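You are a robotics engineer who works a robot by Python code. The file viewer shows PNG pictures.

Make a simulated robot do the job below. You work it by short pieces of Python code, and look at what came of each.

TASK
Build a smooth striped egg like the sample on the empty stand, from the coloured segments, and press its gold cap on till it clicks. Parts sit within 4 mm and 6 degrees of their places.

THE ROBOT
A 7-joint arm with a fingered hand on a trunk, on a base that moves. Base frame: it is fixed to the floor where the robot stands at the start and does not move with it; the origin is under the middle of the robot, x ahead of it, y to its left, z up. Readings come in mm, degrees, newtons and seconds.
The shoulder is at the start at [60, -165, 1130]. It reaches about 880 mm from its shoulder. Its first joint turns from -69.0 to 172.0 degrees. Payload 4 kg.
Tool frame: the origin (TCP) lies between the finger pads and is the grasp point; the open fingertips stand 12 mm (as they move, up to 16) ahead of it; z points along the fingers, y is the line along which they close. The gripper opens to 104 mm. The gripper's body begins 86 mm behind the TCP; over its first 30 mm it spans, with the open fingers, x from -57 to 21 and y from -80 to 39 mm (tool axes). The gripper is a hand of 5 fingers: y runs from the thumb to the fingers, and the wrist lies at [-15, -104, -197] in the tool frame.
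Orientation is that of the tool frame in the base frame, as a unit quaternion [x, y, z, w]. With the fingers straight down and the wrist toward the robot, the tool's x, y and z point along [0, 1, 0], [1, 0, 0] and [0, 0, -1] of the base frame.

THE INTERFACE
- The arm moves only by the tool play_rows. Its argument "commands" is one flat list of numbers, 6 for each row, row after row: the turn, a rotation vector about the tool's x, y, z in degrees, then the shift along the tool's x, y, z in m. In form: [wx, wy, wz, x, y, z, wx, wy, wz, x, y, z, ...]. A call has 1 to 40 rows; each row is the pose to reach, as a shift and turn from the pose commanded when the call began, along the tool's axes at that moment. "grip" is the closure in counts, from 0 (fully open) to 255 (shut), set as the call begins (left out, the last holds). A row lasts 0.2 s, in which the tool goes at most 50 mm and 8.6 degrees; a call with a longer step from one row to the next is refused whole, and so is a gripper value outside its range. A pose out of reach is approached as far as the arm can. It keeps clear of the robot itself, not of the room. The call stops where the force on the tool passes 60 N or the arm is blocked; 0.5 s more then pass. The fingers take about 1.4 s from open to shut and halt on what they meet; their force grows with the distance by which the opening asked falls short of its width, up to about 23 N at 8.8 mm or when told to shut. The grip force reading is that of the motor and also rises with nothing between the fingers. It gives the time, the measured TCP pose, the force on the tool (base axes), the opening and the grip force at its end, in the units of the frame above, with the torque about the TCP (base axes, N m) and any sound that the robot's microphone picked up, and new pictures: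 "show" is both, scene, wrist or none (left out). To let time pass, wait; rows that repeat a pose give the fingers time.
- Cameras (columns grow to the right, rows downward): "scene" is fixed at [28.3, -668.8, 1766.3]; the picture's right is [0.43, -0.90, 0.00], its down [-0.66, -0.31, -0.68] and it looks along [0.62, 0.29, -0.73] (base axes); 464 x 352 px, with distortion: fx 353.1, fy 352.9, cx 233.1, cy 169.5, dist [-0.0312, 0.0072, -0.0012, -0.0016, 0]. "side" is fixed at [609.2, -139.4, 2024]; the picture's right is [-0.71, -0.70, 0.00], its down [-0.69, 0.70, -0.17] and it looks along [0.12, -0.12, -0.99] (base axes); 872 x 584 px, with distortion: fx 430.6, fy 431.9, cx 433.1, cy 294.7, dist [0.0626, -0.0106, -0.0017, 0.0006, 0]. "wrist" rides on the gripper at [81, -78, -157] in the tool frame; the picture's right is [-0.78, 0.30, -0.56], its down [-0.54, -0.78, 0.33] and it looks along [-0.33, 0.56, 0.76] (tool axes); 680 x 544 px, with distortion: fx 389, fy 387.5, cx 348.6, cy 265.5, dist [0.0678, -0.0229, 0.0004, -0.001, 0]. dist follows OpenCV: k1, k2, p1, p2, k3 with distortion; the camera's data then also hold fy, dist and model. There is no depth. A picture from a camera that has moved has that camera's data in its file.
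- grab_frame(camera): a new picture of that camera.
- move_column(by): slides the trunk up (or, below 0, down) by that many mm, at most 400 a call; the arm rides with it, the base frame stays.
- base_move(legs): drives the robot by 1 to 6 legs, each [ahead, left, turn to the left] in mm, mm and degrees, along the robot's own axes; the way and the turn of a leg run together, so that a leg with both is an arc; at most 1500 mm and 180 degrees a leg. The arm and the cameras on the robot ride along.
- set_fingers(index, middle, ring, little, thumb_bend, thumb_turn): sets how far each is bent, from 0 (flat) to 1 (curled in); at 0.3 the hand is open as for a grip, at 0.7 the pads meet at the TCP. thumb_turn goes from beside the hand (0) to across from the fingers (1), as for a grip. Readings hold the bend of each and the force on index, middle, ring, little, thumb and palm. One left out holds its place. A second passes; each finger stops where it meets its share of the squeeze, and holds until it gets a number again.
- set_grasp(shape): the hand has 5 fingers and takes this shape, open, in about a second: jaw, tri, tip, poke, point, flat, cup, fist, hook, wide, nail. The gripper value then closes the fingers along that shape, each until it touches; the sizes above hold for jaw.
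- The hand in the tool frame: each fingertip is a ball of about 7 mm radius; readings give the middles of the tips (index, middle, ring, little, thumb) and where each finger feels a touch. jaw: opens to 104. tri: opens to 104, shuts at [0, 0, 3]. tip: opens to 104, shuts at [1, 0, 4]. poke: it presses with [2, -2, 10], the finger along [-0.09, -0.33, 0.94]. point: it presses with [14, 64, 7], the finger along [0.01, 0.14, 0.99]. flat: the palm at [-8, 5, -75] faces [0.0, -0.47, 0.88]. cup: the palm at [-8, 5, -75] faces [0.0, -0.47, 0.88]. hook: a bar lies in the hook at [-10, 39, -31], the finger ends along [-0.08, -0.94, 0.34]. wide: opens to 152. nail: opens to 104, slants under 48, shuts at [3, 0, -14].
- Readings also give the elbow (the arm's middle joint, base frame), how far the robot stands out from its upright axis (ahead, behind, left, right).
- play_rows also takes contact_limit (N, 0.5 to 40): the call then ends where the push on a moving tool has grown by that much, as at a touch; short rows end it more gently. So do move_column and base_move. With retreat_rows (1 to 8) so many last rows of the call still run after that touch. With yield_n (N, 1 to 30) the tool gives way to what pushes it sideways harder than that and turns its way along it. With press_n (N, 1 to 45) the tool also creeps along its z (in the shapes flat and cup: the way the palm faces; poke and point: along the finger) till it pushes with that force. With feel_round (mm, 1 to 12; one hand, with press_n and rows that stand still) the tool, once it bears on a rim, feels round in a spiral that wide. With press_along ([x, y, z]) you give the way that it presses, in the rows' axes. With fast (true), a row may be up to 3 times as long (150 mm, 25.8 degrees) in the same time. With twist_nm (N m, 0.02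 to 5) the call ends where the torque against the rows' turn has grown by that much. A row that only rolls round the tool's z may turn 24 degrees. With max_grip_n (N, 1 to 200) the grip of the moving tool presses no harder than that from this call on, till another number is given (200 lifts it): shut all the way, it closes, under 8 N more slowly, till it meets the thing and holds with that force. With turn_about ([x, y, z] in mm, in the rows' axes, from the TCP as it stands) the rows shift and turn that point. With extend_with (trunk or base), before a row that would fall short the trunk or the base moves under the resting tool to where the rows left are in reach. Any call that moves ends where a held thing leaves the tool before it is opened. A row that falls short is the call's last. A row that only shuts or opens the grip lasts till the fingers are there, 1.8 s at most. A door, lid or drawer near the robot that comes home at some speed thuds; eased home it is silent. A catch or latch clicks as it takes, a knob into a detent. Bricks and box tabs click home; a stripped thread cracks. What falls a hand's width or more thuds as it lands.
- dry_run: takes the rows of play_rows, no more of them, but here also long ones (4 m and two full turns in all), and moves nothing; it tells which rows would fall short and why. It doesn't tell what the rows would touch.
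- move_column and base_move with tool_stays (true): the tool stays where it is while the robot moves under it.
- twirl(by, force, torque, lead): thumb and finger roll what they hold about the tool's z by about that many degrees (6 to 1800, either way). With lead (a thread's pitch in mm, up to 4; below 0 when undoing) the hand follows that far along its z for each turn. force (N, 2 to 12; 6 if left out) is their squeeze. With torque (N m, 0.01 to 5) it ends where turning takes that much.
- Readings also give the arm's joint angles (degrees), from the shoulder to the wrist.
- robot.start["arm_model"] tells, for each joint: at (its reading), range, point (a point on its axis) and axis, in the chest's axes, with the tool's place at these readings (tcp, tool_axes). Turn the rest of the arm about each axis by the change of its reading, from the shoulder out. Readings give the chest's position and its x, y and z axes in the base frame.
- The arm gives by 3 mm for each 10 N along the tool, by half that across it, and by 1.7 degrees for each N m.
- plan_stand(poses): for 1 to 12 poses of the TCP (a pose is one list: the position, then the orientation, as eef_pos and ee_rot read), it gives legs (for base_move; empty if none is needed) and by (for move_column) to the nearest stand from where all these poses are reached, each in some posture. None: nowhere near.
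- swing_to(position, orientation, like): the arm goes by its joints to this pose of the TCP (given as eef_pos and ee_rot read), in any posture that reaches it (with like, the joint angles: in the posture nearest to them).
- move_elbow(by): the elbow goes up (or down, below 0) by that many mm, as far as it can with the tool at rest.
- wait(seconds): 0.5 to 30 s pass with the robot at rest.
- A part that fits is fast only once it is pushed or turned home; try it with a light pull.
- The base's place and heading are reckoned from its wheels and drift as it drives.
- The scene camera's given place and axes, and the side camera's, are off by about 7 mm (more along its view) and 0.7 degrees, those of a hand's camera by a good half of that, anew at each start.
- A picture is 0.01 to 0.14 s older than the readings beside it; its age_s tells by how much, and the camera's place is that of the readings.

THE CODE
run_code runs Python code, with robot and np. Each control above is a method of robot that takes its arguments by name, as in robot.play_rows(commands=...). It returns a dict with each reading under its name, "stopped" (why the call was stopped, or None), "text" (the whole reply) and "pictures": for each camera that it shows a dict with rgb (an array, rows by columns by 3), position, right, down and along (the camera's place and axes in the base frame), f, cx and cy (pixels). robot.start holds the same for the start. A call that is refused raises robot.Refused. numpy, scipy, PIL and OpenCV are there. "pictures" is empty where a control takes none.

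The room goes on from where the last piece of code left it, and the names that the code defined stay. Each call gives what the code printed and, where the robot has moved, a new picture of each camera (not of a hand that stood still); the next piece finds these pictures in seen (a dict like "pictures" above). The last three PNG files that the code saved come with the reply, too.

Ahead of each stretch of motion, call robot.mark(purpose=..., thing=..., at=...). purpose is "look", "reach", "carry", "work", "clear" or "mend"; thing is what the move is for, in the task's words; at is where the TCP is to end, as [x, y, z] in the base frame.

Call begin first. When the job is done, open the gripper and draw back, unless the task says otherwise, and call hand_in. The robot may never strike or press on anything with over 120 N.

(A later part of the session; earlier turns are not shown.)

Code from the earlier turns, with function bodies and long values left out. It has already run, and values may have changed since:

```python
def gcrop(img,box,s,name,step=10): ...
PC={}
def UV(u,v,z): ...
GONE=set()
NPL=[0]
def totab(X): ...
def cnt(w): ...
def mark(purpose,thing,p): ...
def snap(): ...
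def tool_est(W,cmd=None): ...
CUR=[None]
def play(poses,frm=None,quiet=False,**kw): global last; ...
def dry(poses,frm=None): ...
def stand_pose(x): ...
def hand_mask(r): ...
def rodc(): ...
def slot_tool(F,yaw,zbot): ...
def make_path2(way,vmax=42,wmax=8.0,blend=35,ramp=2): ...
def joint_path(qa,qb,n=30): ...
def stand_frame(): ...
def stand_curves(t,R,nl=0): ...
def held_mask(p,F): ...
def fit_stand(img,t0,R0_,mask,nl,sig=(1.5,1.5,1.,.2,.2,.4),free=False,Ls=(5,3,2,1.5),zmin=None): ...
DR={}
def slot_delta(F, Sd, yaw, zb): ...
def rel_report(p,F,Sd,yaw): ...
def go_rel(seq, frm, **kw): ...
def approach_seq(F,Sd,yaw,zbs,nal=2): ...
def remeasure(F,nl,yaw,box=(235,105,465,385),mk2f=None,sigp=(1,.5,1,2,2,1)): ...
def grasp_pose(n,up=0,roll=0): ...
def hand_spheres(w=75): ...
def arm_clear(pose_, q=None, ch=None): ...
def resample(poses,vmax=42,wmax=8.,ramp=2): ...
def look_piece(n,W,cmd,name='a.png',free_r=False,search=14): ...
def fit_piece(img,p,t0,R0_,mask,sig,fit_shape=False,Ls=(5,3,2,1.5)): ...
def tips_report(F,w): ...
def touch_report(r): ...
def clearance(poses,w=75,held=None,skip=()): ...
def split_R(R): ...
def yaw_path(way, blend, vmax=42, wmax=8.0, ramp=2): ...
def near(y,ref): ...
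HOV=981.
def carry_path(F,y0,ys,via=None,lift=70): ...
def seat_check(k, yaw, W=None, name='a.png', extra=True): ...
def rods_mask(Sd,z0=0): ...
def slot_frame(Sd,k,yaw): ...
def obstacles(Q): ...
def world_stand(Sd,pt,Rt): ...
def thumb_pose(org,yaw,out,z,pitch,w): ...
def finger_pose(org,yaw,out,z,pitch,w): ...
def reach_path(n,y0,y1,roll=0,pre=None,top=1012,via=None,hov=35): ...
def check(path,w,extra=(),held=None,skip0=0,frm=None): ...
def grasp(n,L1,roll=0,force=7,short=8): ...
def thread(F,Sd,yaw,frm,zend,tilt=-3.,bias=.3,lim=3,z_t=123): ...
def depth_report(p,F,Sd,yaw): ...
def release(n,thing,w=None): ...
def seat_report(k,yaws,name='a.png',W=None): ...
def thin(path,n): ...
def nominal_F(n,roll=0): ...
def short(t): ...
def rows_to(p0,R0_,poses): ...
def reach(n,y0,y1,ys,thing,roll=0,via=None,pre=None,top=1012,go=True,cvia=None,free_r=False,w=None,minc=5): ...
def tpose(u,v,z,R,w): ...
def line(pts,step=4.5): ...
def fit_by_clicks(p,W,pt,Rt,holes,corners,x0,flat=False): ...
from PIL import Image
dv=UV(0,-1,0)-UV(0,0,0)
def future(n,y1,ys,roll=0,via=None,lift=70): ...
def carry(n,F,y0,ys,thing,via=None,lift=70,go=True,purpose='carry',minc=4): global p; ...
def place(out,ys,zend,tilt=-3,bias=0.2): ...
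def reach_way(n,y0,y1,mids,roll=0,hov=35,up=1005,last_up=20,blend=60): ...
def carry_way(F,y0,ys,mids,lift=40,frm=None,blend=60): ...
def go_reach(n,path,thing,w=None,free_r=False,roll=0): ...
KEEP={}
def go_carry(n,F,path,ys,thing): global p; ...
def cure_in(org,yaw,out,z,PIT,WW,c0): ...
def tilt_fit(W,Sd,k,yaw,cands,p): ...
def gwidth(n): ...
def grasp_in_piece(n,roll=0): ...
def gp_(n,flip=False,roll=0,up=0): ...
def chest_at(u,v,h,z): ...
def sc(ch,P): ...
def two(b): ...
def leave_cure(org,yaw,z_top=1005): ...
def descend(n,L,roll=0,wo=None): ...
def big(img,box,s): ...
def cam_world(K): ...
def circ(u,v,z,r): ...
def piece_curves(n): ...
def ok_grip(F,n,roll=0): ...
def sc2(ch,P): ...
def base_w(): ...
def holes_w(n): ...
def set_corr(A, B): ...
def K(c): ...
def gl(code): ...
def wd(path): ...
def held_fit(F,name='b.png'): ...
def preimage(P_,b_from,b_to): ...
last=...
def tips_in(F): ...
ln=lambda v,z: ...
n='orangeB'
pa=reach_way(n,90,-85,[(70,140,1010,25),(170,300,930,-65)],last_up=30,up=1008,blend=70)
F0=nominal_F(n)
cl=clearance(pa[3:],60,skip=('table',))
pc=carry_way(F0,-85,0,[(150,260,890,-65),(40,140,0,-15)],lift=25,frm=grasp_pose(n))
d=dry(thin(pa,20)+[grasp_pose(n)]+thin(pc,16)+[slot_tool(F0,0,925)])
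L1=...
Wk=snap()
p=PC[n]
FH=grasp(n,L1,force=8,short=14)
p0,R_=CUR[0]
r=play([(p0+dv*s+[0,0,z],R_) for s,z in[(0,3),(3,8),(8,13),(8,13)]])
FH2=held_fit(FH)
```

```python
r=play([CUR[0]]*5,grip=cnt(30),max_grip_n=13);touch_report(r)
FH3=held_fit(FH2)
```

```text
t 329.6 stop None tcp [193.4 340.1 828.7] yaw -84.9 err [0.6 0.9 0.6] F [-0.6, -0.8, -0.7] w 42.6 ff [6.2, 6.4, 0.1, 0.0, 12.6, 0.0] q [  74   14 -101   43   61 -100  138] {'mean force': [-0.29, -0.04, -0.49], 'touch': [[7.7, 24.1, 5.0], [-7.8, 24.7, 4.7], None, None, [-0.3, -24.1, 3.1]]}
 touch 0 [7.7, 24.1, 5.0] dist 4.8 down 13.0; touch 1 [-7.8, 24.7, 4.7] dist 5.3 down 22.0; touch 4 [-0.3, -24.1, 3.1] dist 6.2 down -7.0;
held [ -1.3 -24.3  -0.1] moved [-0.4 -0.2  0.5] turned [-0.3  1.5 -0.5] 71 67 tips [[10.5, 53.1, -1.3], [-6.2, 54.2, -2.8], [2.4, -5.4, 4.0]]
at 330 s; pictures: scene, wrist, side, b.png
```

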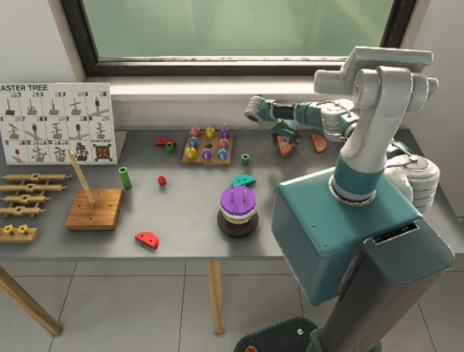

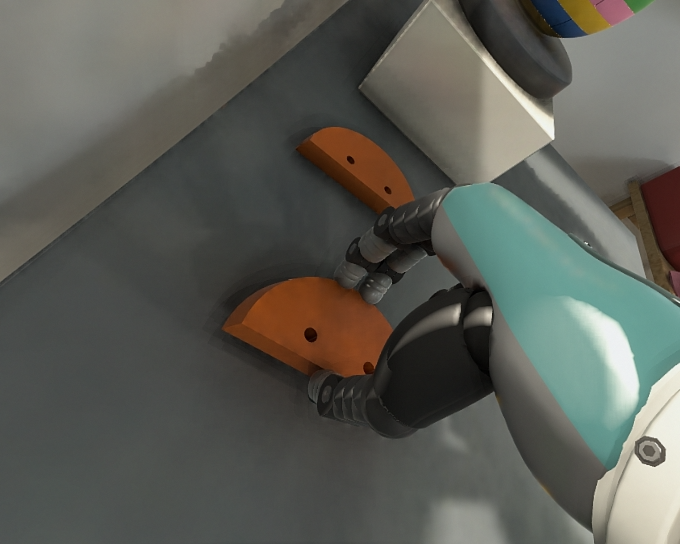

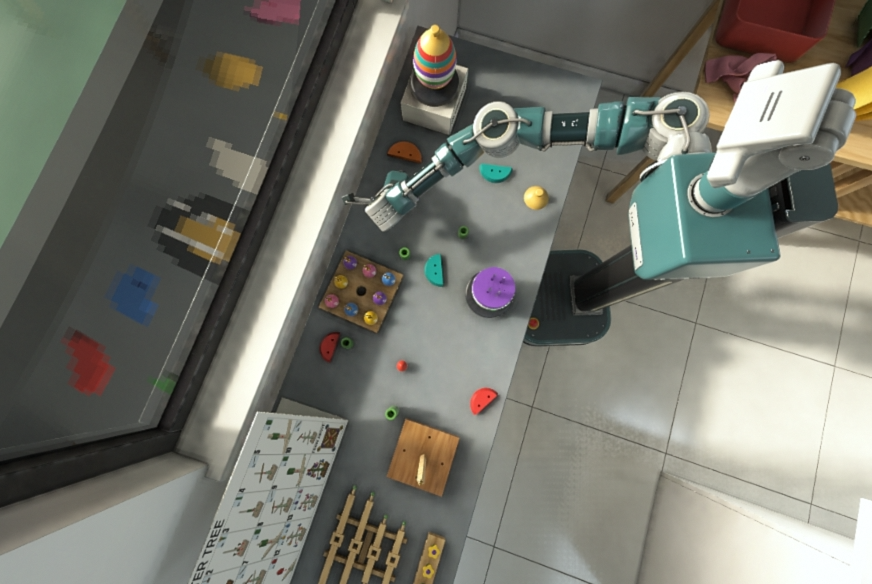

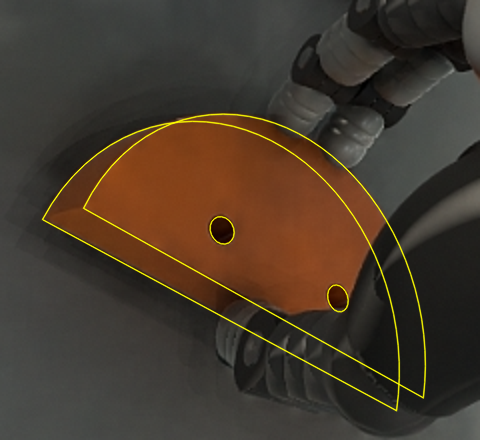

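```python
FH=FH3;W0=snap()
p0,R_=CUR[0];a,ta=split_R(R_);ps,Rs=slot_tool(FH,0,HOV);b,tb=split_R(Rs)
pa=yaw_path([(p0,a,ta),(UV(170,300,868),a+10,ta),(UV(95,185,885),-25,tb)],[40],vmax=32);cl=clearance(pa,50,(p,FH),('table',));print(len(pa),cl,dry(pa)[:30])
r=play(pa);touch_report(r);GONE.add(n)
FH2=held_fit(FH,None);W1=snap()
im=Image.new('RGB',(1400,700));im.paste(big(W0['rgb'],(290,260,390,360),7),(0,0));im.paste(big(W1['rgb'],(290,260,390,360),7),(700,0));im.save('a.png')
```

```text
10 {} every row is in reach
t 332.1 stop None tcp [ 95.  185.3 885.3] yaw -25.0 err [0.2 0.1 0.3] F [-0.1, -0.2, -0.6] w 42.6 ff [6.3, 6.1, 0.0, 0.1, 12.5, 0.0] q [  84   25 -110  106   45 -100  133] {'touch': [[8.0, 24.2, 4.5], [-7.7, 24.0, 5.8], None, None, [0.8, -25.0, 3.4]]}
 touch 0 [8.0, 24.2, 4.5] dist 4.6 down 7.0; touch 1 [-7.7, 24.0, 5.8] dist 6.4 down 31.0; touch 4 [0.8, -25.0, 3.4] dist 4.7 down 2.0;
held [  0.2 -24.7  -0.5] moved [ 1.5 -0.3 -0.4] turned [0.2 0.5 1.2] 74 69 tips [[10.1, 53.3, -1.1], [-6.6, 54.7, -2.7], [0.7, -4.6, 3.7]]
at 332 s; pictures: scene, wrist, side, a.png
```

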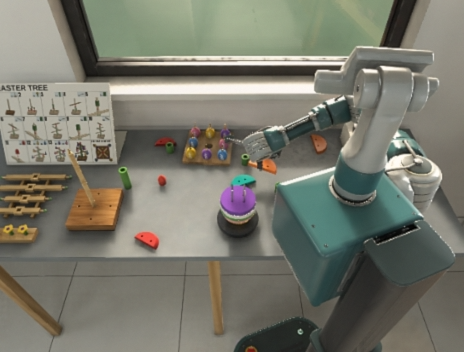

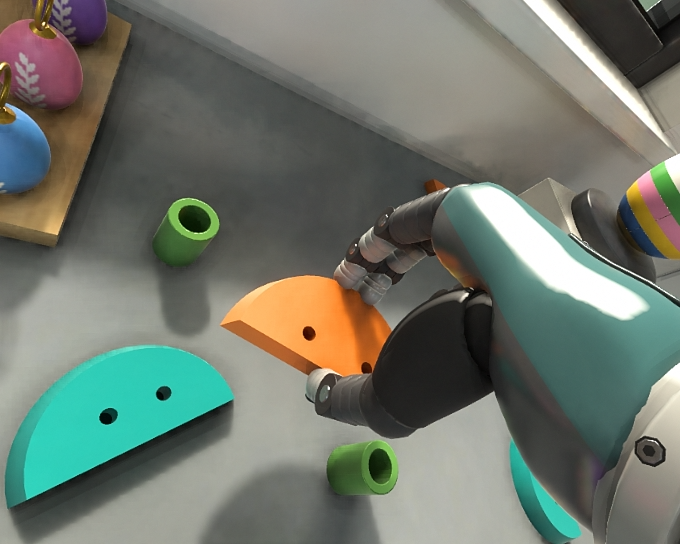

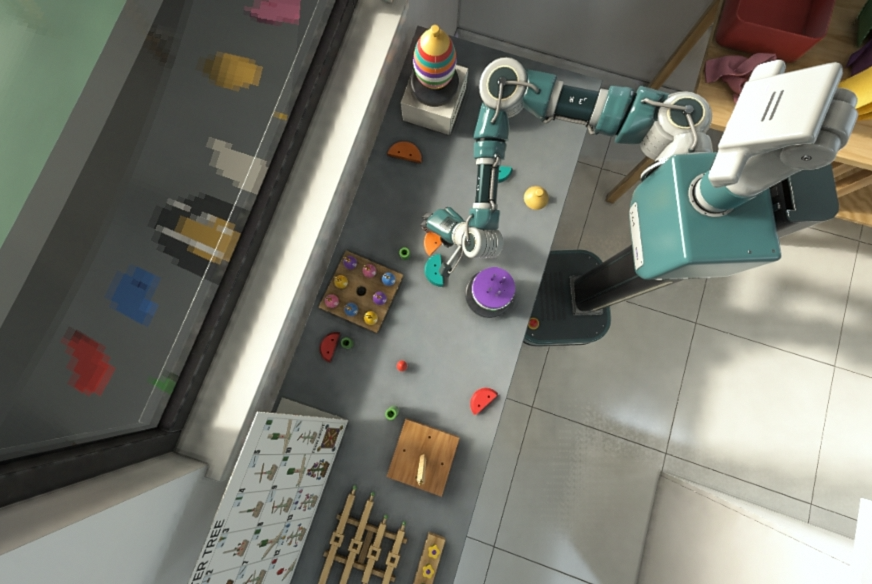

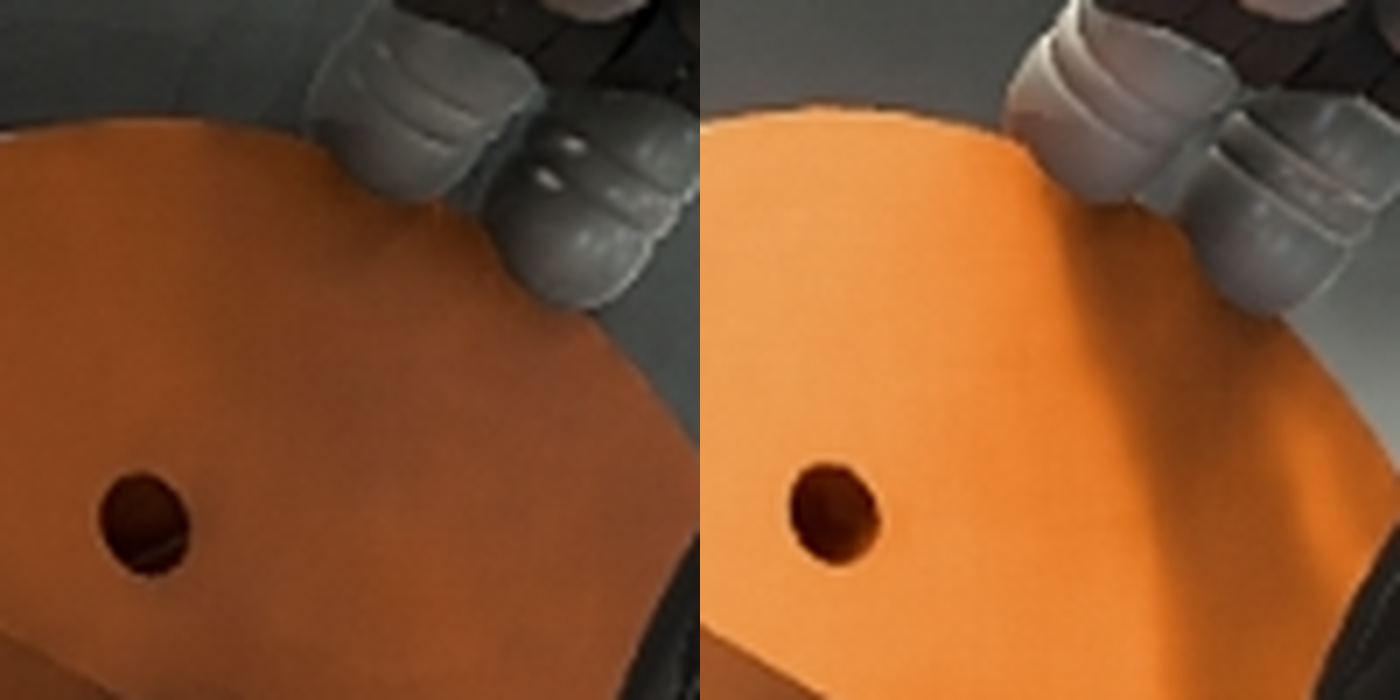

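```python
KEEP['teal_view']=(W1,)+tool_est(W1,CUR[0]);FH=FH2
p0,R_=CUR[0];a,ta=split_R(R_);ps,Rs=slot_tool(FH,0,HOV);b,tb=split_R(Rs)
pc=yaw_path([(p0,a,ta),(UV(35,100,ps[2]+22),-5,tb),(ps+[0,0,22],b,tb),(ps,b,tb)],[45,14]);cl=clearance(pc,50,(p,FH),('table',));d=dry(pc+[slot_tool(FH,0,922)]);print(len(pc),cl,d[:30])
out=o2=None
if 'every' in d and min(v[0] for v in cl.values())>=6:
    out=go_carry(n,FH,pc,0,'orange segment');print(tips_in(out[3]).round(1))
    if out: o2=place(out,0,100,tilt=-4,bias=-0.3)
```

```text
9 {'rods': (8, 'row', 8, 'sph', 34)} every row is in reach
t 334.3 stop None tcp [ -2.   22.2 999.4] yaw 1.1 err [0.1 0.5 2. ] F [-0.4, -0.5, -0.3] w 42.4 ff [6.0, 6.5, 0.0, 0.1, 12.4, 0.0] q [ 103    5 -108  124   62 -102  138] {'touch': [[7.6, 23.9, 4.8], [-7.3, 23.2, 4.7], None, None, [0.4, -25.2, 3.1]]}
 touch 0 [7.6, 23.9, 4.8] dist 5.2 down 19.0; touch 1 [-7.3, 23.2, 4.7] dist 6.8 down 20.0; touch 4 [0.4, -25.2, 3.1] dist 5.1 down -1.0;
held [ -0.6 -24.7  -0.6] [ 6.7  1.2 -0. ] 73 65
stand [ 0.03 -0.39 -0.52 -0.15  0.63 -0.32 -0.16 -0.  ] (50, 88) 126 [0.21 0.17 0.49 0.15 0.15 0.15]
holes from tips (along, out, down) [array([ -0.29,   0.8 , -10.49]), array([ -0.3 ,  -0.17, -10.33])] tilt [-0.2 -0.3 -1.5]
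[[ 9.4 53.6 -1.8]
 [-6.9 54.5 -2.7]
 [ 0.6 -5.2  3.8]]
t 338.8 stop None tcp [ -0.4  20.3 951.4] yaw -0.4 err [ 0.4 -1.5 -1.4] F [0.2, -0.7, 1.0] w 42.3 ff [6.2, 6.7, 0.0, 0.1, 12.5, 0.1] q [  98    1 -115  122   56 -104  145] {'touch': [[8.1, 23.8, 5.0], [-7.6, 23.4, 4.7], None, None, [1.2, -25.4, 4.1]]}
 touch 0 [8.1, 23.8, 5.0] dist 5.2 down 25.0; touch 1 [-7.6, 23.4, 4.7] dist 6.6 down 24.0; touch 4 [1.2, -25.4, 4.1] dist 4.3 down -2.0;
held [ -0.1 -24.4  -0.3] [6.9 0.7 0.2] 72 61
stand [-0.33 -0.28  0.1  -0.34  0.48  0.12  0.04  0.06] (43, 18) 52 [0.31 0.33 0.63 0.18 0.17 0.24]
holes from tips (along, out, down) [array([-0.51,  0.05, 37.3 ]), array([-0.52,  0.44, 37.58])] tilt [-3.9 -0.5  0.6]
hole offsets top [array([-0.4, -0.9]), array([-0.4, -0.5])] bottom [array([-0.5,  0. ]), array([-0.5,  0.4])]
at 339 s; pictures: scene, wrist, side, a.png
```

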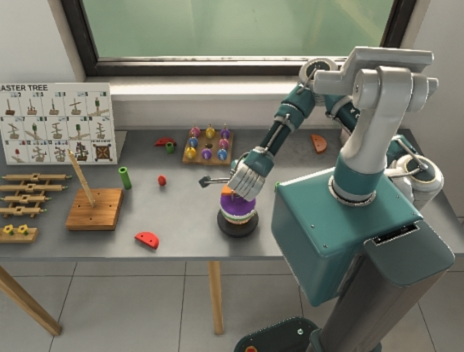

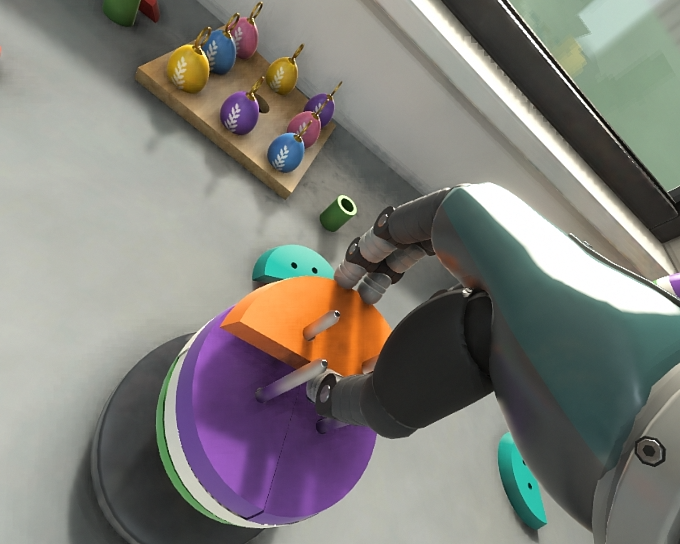

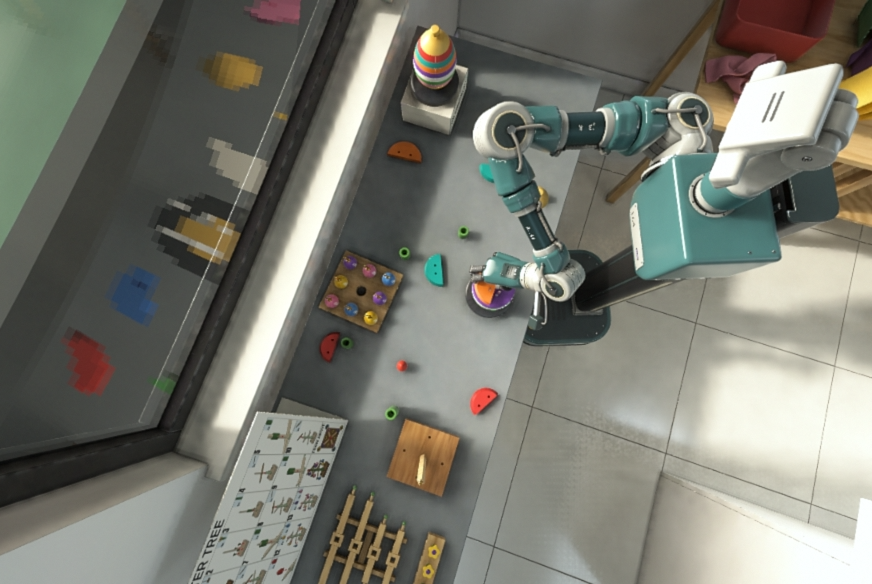

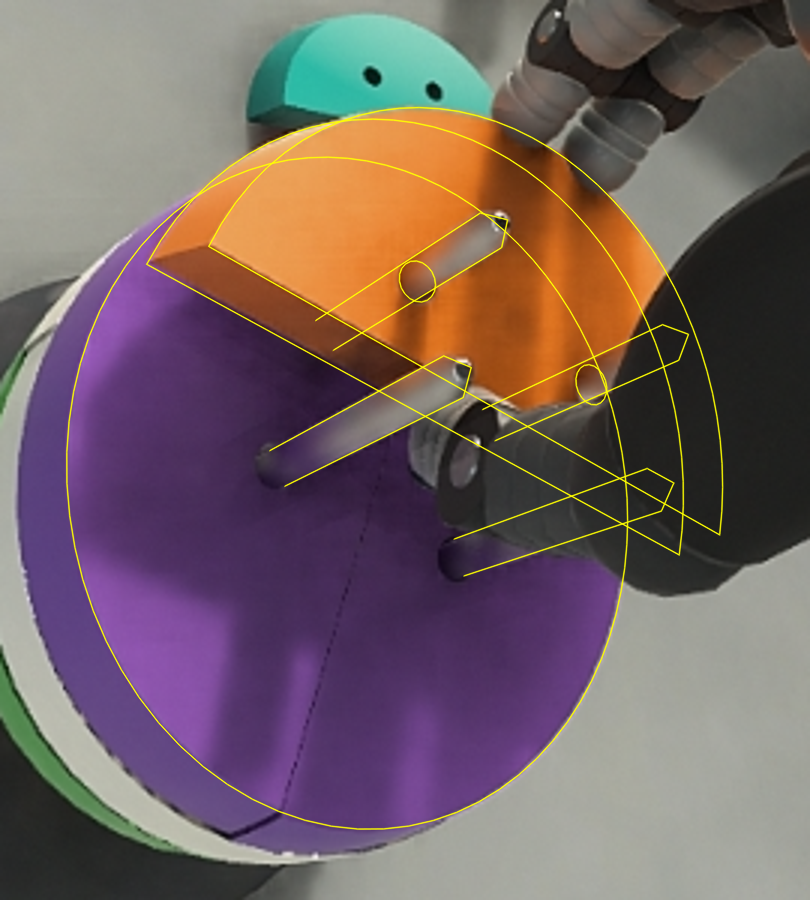

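```python
W,pt,Rt,F,Sd=o2;up=Sd['R'][:,2];outw=F['R'][:,1]
r=go_rel([(outw*s-up*z,np.eye(3)) for s,z in[(.1,3),(.3,6.5),(.4,9.5),(.4,11)]],(pt,Rt),contact_limit=3);touch_report(r)
r=release(n,'orange segment',w=56);print(r.get('sound'));touch_report(r)
Sd,pt,Rt,ok=seat_report(6,[0]);print(ok,NPL)
```

```text
t 340.1 stop None tcp [ -2.4  21.7 940.3] yaw -0.4 err [ 0.6  1.2 -0.8] F [-0.6, -0.5, -0.2] w 42.3 ff [6.0, 6.1, 0.1, 0.1, 12.9, 0.0] q [  97    0 -116  122   54 -104  145] {'touch': [[7.7, 24.1, 5.0], [-7.3, 23.8, 5.1], None, None, [0.6, -24.9, 3.7]]}
 touch 0 [7.7, 24.1, 5.0] dist 5.0 down 25.0; touch 1 [-7.3, 23.8, 5.1] dist 4.3 down 20.0; touch 4 [0.6, -24.9, 3.7] dist 4.7 down -8.0;
t 341.8 stop None tcp [ -2.   22.  940.2] yaw -0.4 err [ 1.   1.  -0.9] F [0.0, -0.2, 1.4] w 56.7 ff [0.0, 0.0, 0.0, 0.1, 0.0, 0.0] q [  97    0 -116  122   54 -104  145] {'mean force': [0.02, -0.28, -0.09]}
None

slot 0 inliers seated/caught [74, 17] top middle [-0.1  0.2  0.1] tilt [ 0.2  0.2 -0.1]
True [13]
at 342 s; pictures: scene, wrist, side, a.png
```

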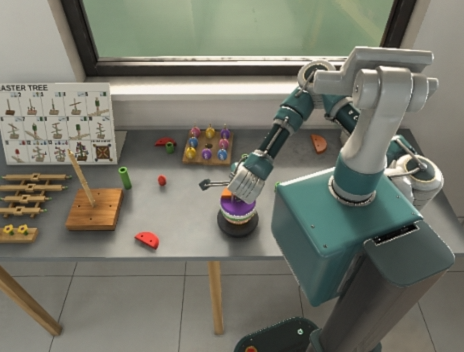

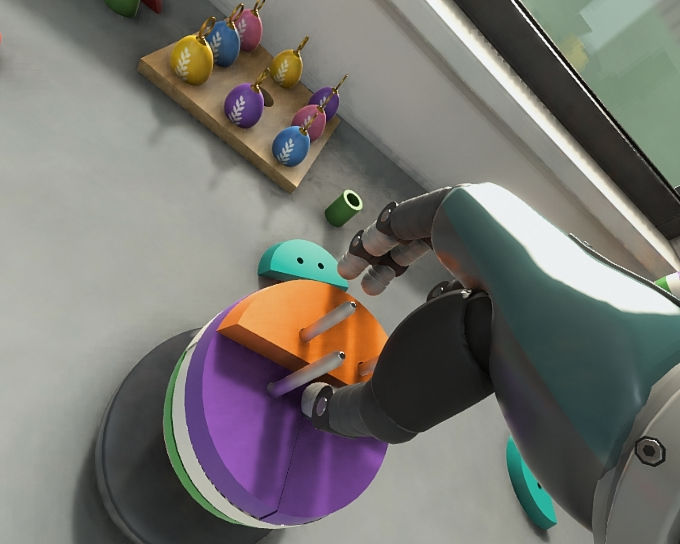

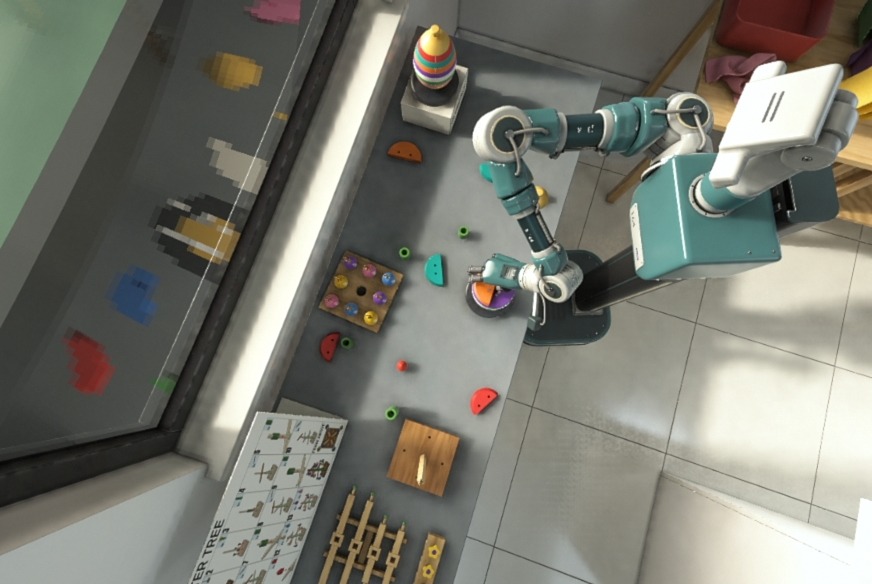

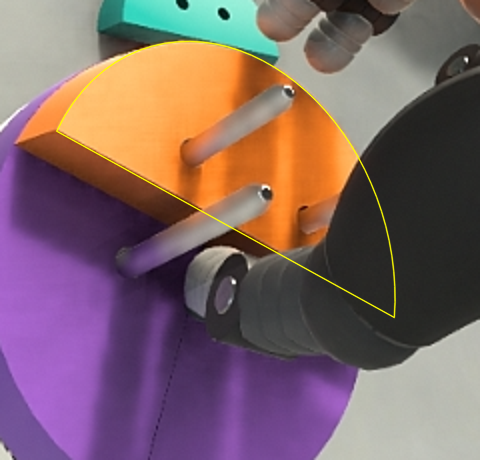

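```python
n='orangeA';PC[n]['gp']=(14.8,10.6);RL_=5
pa=reach_way(n,0,-86,[(130,160,1005,-35),(300,310,930,-75)],roll=RL_,last_up=30,up=1008,blend=70);F0=nominal_F(n,RL_)
cm=[(290,290,880,-65),(190,170,900,20),(110,60,0,110)]
cl=clearance(pa[3:],60,skip=('table',));pc=carry_way(F0,-86,180,cm,lift=20,frm=grasp_pose(n,0,RL_));d=dry(thin(pa,14)+[grasp_pose(n,0,RL_)]+thin(pc,23)+[slot_tool(F0,180,930)])
print(len(pa),cl,len(pc),clearance(pc[2:],55,(PC[n],F0),('table',)),d[:200],min(wd(pa+pc)))
if 'every' in d and min([v[0] for v in cl.values()]+[99])>=10: L1=go_reach(n,pa,'orange segment',w=57,roll=RL_);print(clearance([grasp_pose(n,0,RL_)],63,skip=('table',)))
```

```text
17 {'rods': (24, 'row', 0, 'sph', 2)} 37 {'rods': (8, 'row', 34, 'sph', 34)} every row is in reach 320
t 345.7 stop None tcp [338.6 363.5 849.4] yaw -86.3 err [ 1.7  0.4 -1. ] F [-0.1, 0.5, 0.1] w 56.9 ff [0.0, 0.1, 0.0, 0.0, 0.0, 0.0] q [  85   35 -119   63   69  -88  143] {}
elbow [ 401.  108. 1196.]
orangeA holes 2 shift [-1.  -0.6  0.4] dyaw 0.37 shape [-0.01 -0.   -0.01] n 99 97 med 0.1 sd [0.17 0.14 0.4 ]
{'wall': (11, 'row', 0, 'sph', 20)}
at 346 s; pictures: scene, wrist, side, c.png
```

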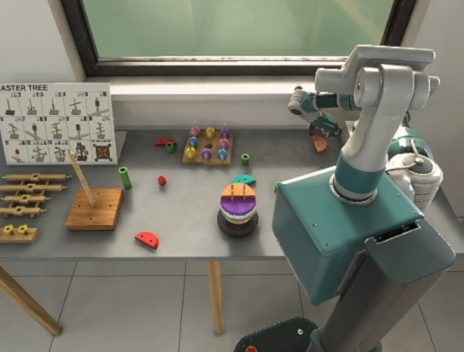

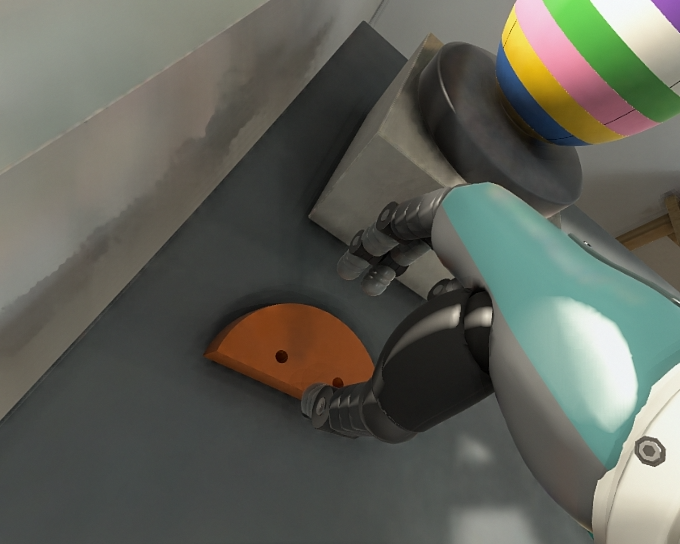

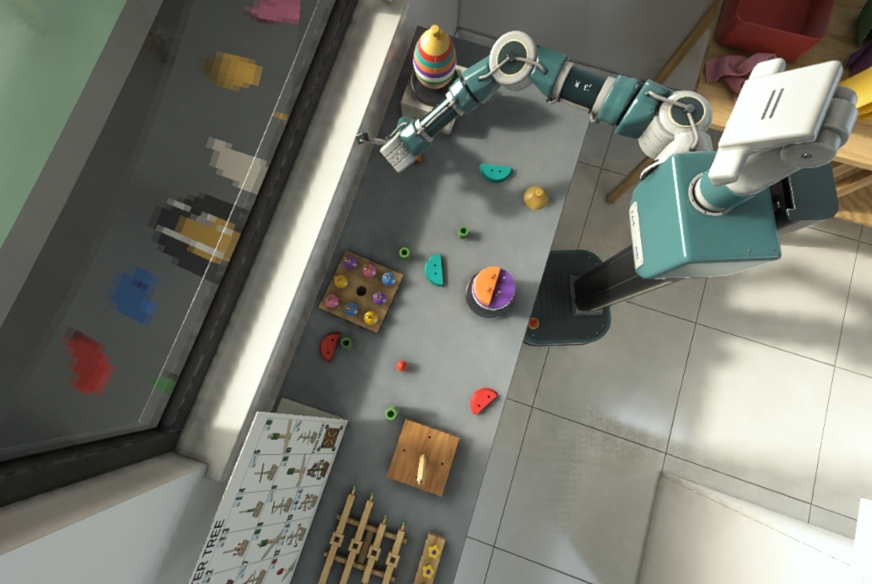

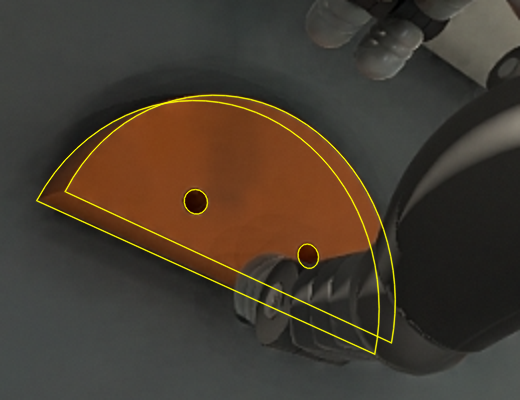

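```python
p=PC[n];FH=grasp(n,L1,RL_,force=12,short=16)
if FH:
    T_=tips_in(FH);print(T_.round(1))
    if T_[:2,2].min()>-2 and last['finger forces'][4]>8:
        p0,R_=CUR[0];a,ta=split_R(R_);mark('carry','orange segment',slot_tool(FH,180,935)[0])
        pa=yaw_path([(p0,a,ta),(p0+[0,0,14],a,ta),(UV(310,300,845),a+25,ta)],[10],vmax=20);print(len(pa),clearance(pa,50,(p,FH),('table',)))
        r=play(pa);touch_report(r);GONE.add(n);FH2=held_fit(FH)
```

```text
t 348.7 stop None tcp [337.3 360.4 816.6] yaw -86.0 err [-0.9  0.8  0.8] F [-0.7, 0.0, -0.1] w 62.7 ff [0.0, 0.0, 0.1, 0.0, 0.1, 0.1] q [  81   33 -119   60   68  -85  144] {}
orangeA holes 1 shift [0.1 0.3 0.4] dyaw -0.02 shape [-0.    0.01 -0.  ] n 96 95 med 0.11 sd [0.16 0.16 0.37]
finger heights [np.float64(16.1), np.float64(14.8), np.float64(11.3)] thumb x,y [-0.6 -7. ]
t 351.1 stop None tcp [337.6 360.4 815.7] yaw -86.0 err [-1.3  0.2  0.5] F [0.6, -1.1, 0.2] w 41.8 ff [5.9, 6.1, 0.0, 0.1, 11.7, 0.0] q [  81   33 -119   59   68  -85  144] {'mean force': [0.2, -0.27, 0.08], 'touch': [[8.3, 22.8, 6.0], [-7.4, 23.5, 4.3], None, None, [-1.3, -25.6, 3.3]]}
 touch 0 [8.3, 22.8, 6.0] dist 5.2 down 22.0; touch 1 [-7.4, 23.5, 4.3] dist 5.2 down 7.0; touch 4 [-1.3, -25.6, 3.3] dist 5.7 down 3.0;
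held [  0.7 -25.5  -0.8] turned [ 0.9 -0.1  0.1] 73 70
finger heights [np.float64(15.5), np.float64(14.1), np.float64(10.4)] thumb x,y [-0.4 -2.1]
[[  8.5  53.4  -0.7]
 [-10.3  53.8   0.2]
 [ -1.8  -5.4   4. ]]
7 {'wall': (11, 'row', 0, 'sph', 20)}
t 352.9 stop None tcp [309.3 299.7 844.4] yaw -61.1 err [-0.6  0.5 -0.6] F [0.2, 0.3, 0.1] w 41.3 ff [5.6, 6.2, 0.0, 0.0, 11.9, 0.0] q [  88   45 -122   92   53  -85  143] {'touch': [[7.3, 23.3, 4.7], [-8.6, 22.7, 5.2], None, None, [-0.9, -25.8, 3.2]]}
 touch 0 [7.3, 23.3, 4.7] dist 4.8 down 9.0; touch 1 [-8.6, 22.7, 5.2] dist 5.7 down 18.0; touch 4 [-0.9, -25.8, 3.2] dist 5.5 down 2.0;
held [  0.5 -25.6  -0.4] moved [-0.1 -0.1  0.4] turned [-0.2 -1.1 -0.1] 68 64 tips [[8.4, 53.5, -1.0], [-10.3, 53.8, 0.3], [-1.7, -5.3, 3.6]]
at 353 s; pictures: scene, wrist, side, b.png
```

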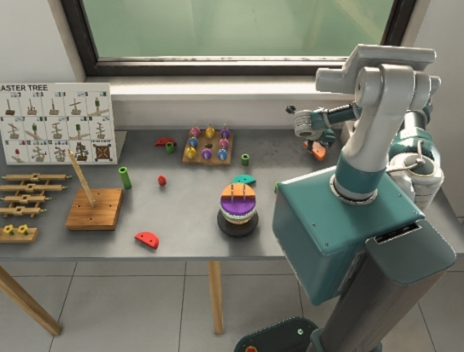

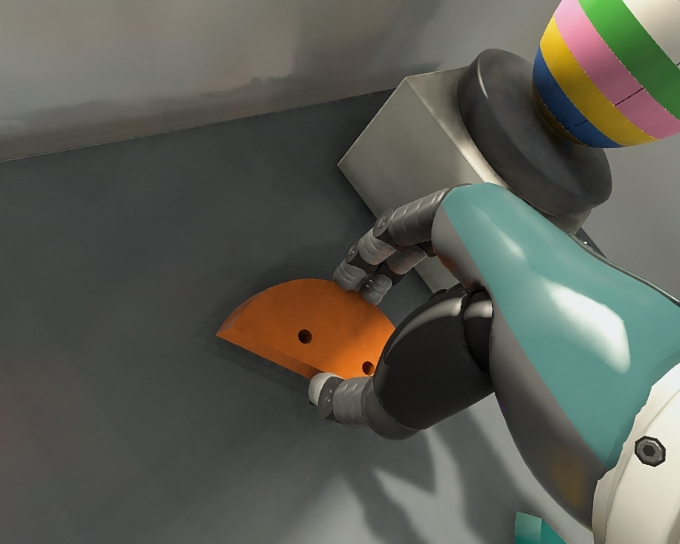

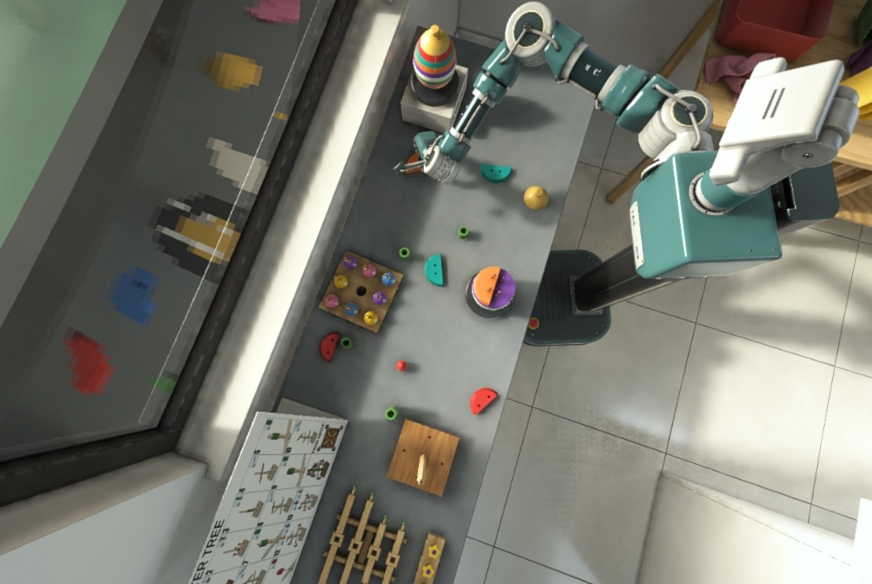

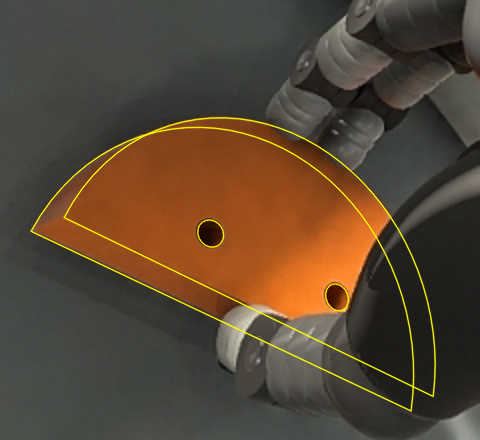

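```python
FH=FH2
p0,R_=CUR[0];a,ta=split_R(R_);ps,Rs=slot_tool(FH,180,HOV);b,tb=split_R(Rs);b=near(b,180)
pc=yaw_path([(p0,a,ta),(UV(205,170,895),35,ta),(UV(110,50,ps[2]+24),130,tb),(ps+[0,0,24],b,tb),(ps,b,tb)],[60,50,14]);cl=clearance(pc,50,(p,FH),('table',));d=dry(pc+[slot_tool(FH,180,932)]);print(len(pc),cl,d[:30],min(wd(pc)))
out=o2=None
if 'every' in d and min(v[0] for v in cl.values())>=6:
    out=go_carry(n,FH,pc,180,'orange segment');print(tips_in(out[3]).round(1))
    if out: o2=place(out,180,101,tilt=-4,bias=0)
```

```text
33 {'rods': (8, 'row', 32, 'sph', 34)} every row is in reach 343
t 359.9 stop None tcp [ -3.1 -28.1 998.3] yaw 179.0 err [-0.4  0.9  1.4] F [-0.3, 0.2, -1.0] w 41.3 ff [5.4, 5.6, 0.0, 0.0, 11.2, 0.1] q [ 91  14 -99  92 133 -82 -86] {'touch': [[7.4, 23.1, 4.5], [-8.4, 22.6, 4.5], None, None, [-0.2, -25.8, 2.7]]}
 touch 0 [7.4, 23.1, 4.5] dist 4.9 down 7.0; touch 1 [-8.4, 22.6, 4.5] dist 5.7 down 11.0; touch 4 [-0.2, -25.8, 2.7] dist 4.9 down -6.0;
held [  1.1 -25.8  -0.4] [ 5.8 -6.6  0.3] 76 74
stand [ 0.18 -0.07 -0.72  0.13  0.19  0.05  0.28  0.03] (49, 73) 93 [0.2  0.18 0.61 0.16 0.17 0.19]
holes from tips (along, out, down) [array([ -0.32,  -0.33, -10.36]), array([ -0.32,   0.17, -10.14])] tilt [ 0.2 -0.3  0.8]
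[[  8.5  53.7  -1.5]
 [-10.3  54.2  -0.1]
 [ -0.3  -4.5   3.7]]
t 361.6 stop stopped in row 7: the held thing left the tool; the commanded pose is now the measured one tcp [ -1.3 -27.8 988.5] yaw 179.9 err [ 0.4 -0.9 35. ] F [1.0, -0.9, 0.2] w 31.4 ff [0.0, 0.0, 0.0, 0.0, 0.1, 0.1] q [ 90  14 -99  91 133 -83 -87] {'heard': 'thud', 'stopped in row 7': 'the held thing left the tool; the commanded pose is now the measured one'}

held [  1.7 -25.3  -1.1] [ 7.2 -8.   2. ] 25 14
stand [ 0.8  -0.38 -1.24  0.16  0.12  0.25  0.05  0.03] (50, 73) 100 [0.2  0.18 0.56 0.14 0.16 0.19]
holes from tips (along, out, down) [array([ 0.21, -0.27, -2.87]), array([ 0.18,  0.9 , -2.  ])] tilt [ 1.5 -1.4  1.9]
hole offsets top [array([0.5, 0.1]), array([0.5, 1.3])] bottom [array([ 0.2, -0.3]), array([0.2, 0.9])]
at 362 s; pictures: scene, wrist, side, a.png
```

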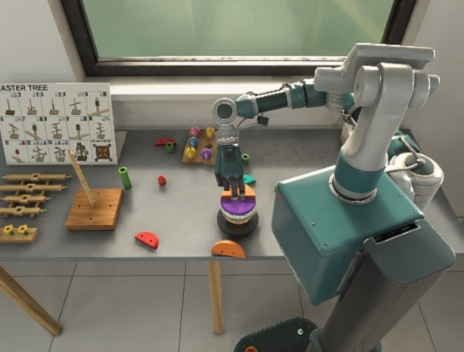

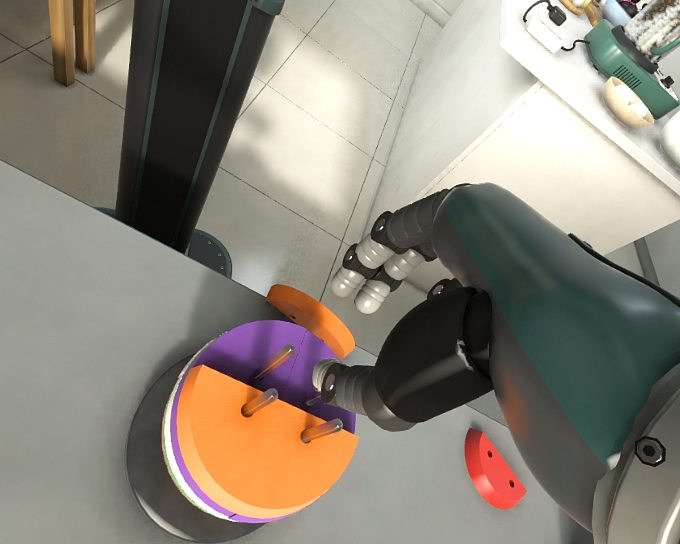

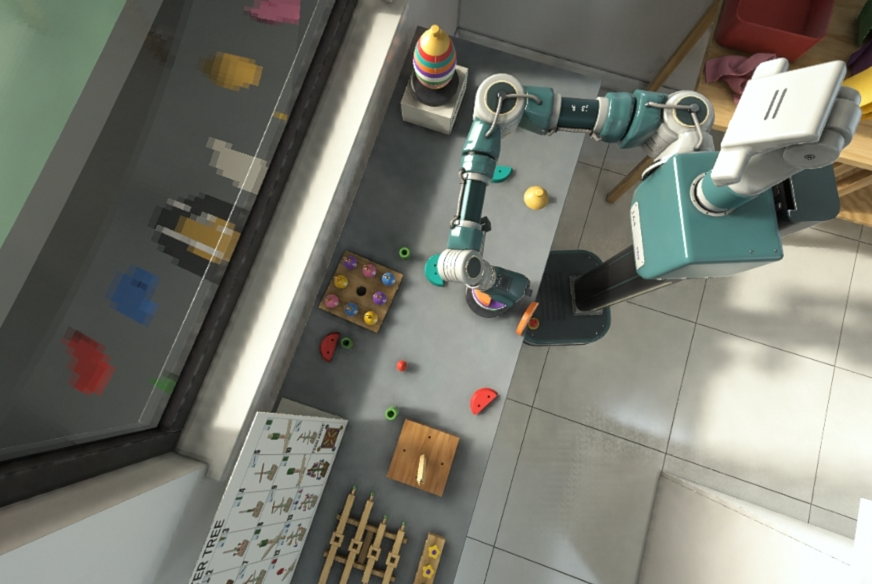

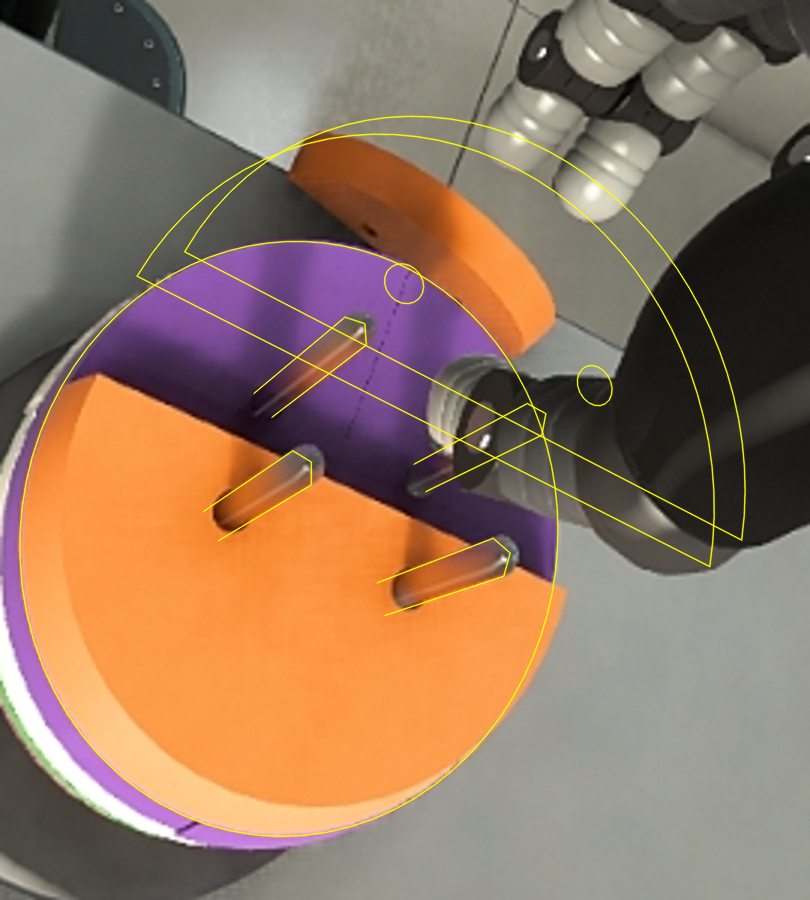

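```python
GONE.discard('orangeA')
Wk=snap();KEEP['orange_up']=(Wk,)+tool_est(Wk)
Ss=robot.grab_frame(camera='side')['pictures']['side'];Sc=robot.grab_frame(camera='scene')['pictures']['scene']
gcrop(Wk['rgb'],(250,265,380,375),8,'a.png',10);gcrop(Ss['rgb'],(495,285,560,350),14,'b.png',5);gcrop(Sc['rgb'],(200,225,260,270),16,'c.png',5)
print(last['time'],last['text'][:600])
```

```text
361.6 time: 361.6
eef_pos: [612.2, -404.5, 988.5]
ee_rot: [0.851, -0.52, 0.022, 0.071]
force: [1.0, -0.9, 0.2]
torque: [-0.01, -0.03, -0.02]
width: 31.4
finger_force: 0.0
shape: tri
bend: [0.57, 0.58, 0.95, 0.96, 0.58, 1.0]
finger forces: [0.0, 0.0, 0.0, 0.0, 0.1, 0.1]
fingertips: [[9.4, 23.6, 3.4], [-8.6, 22.7, 3.3], [-24.9, -6.7, -56.2], [-37.0, -8.4, -61.9], [0.2, -23.6, 3.3]]
joint angles: [89.7, 13.5, -99.4, 91.4, 132.7, -82.8, -86.6]
elbow: [865.9, -586.7, 1227.9]
joints allow a turn about the tool's z of: [80.0, -110.0]
trunk travel left (down, up): [-727.0, 183.0]
robot x, y, heading: [431.5
at 362 s; pictures: a.png, b.png, c.png
```

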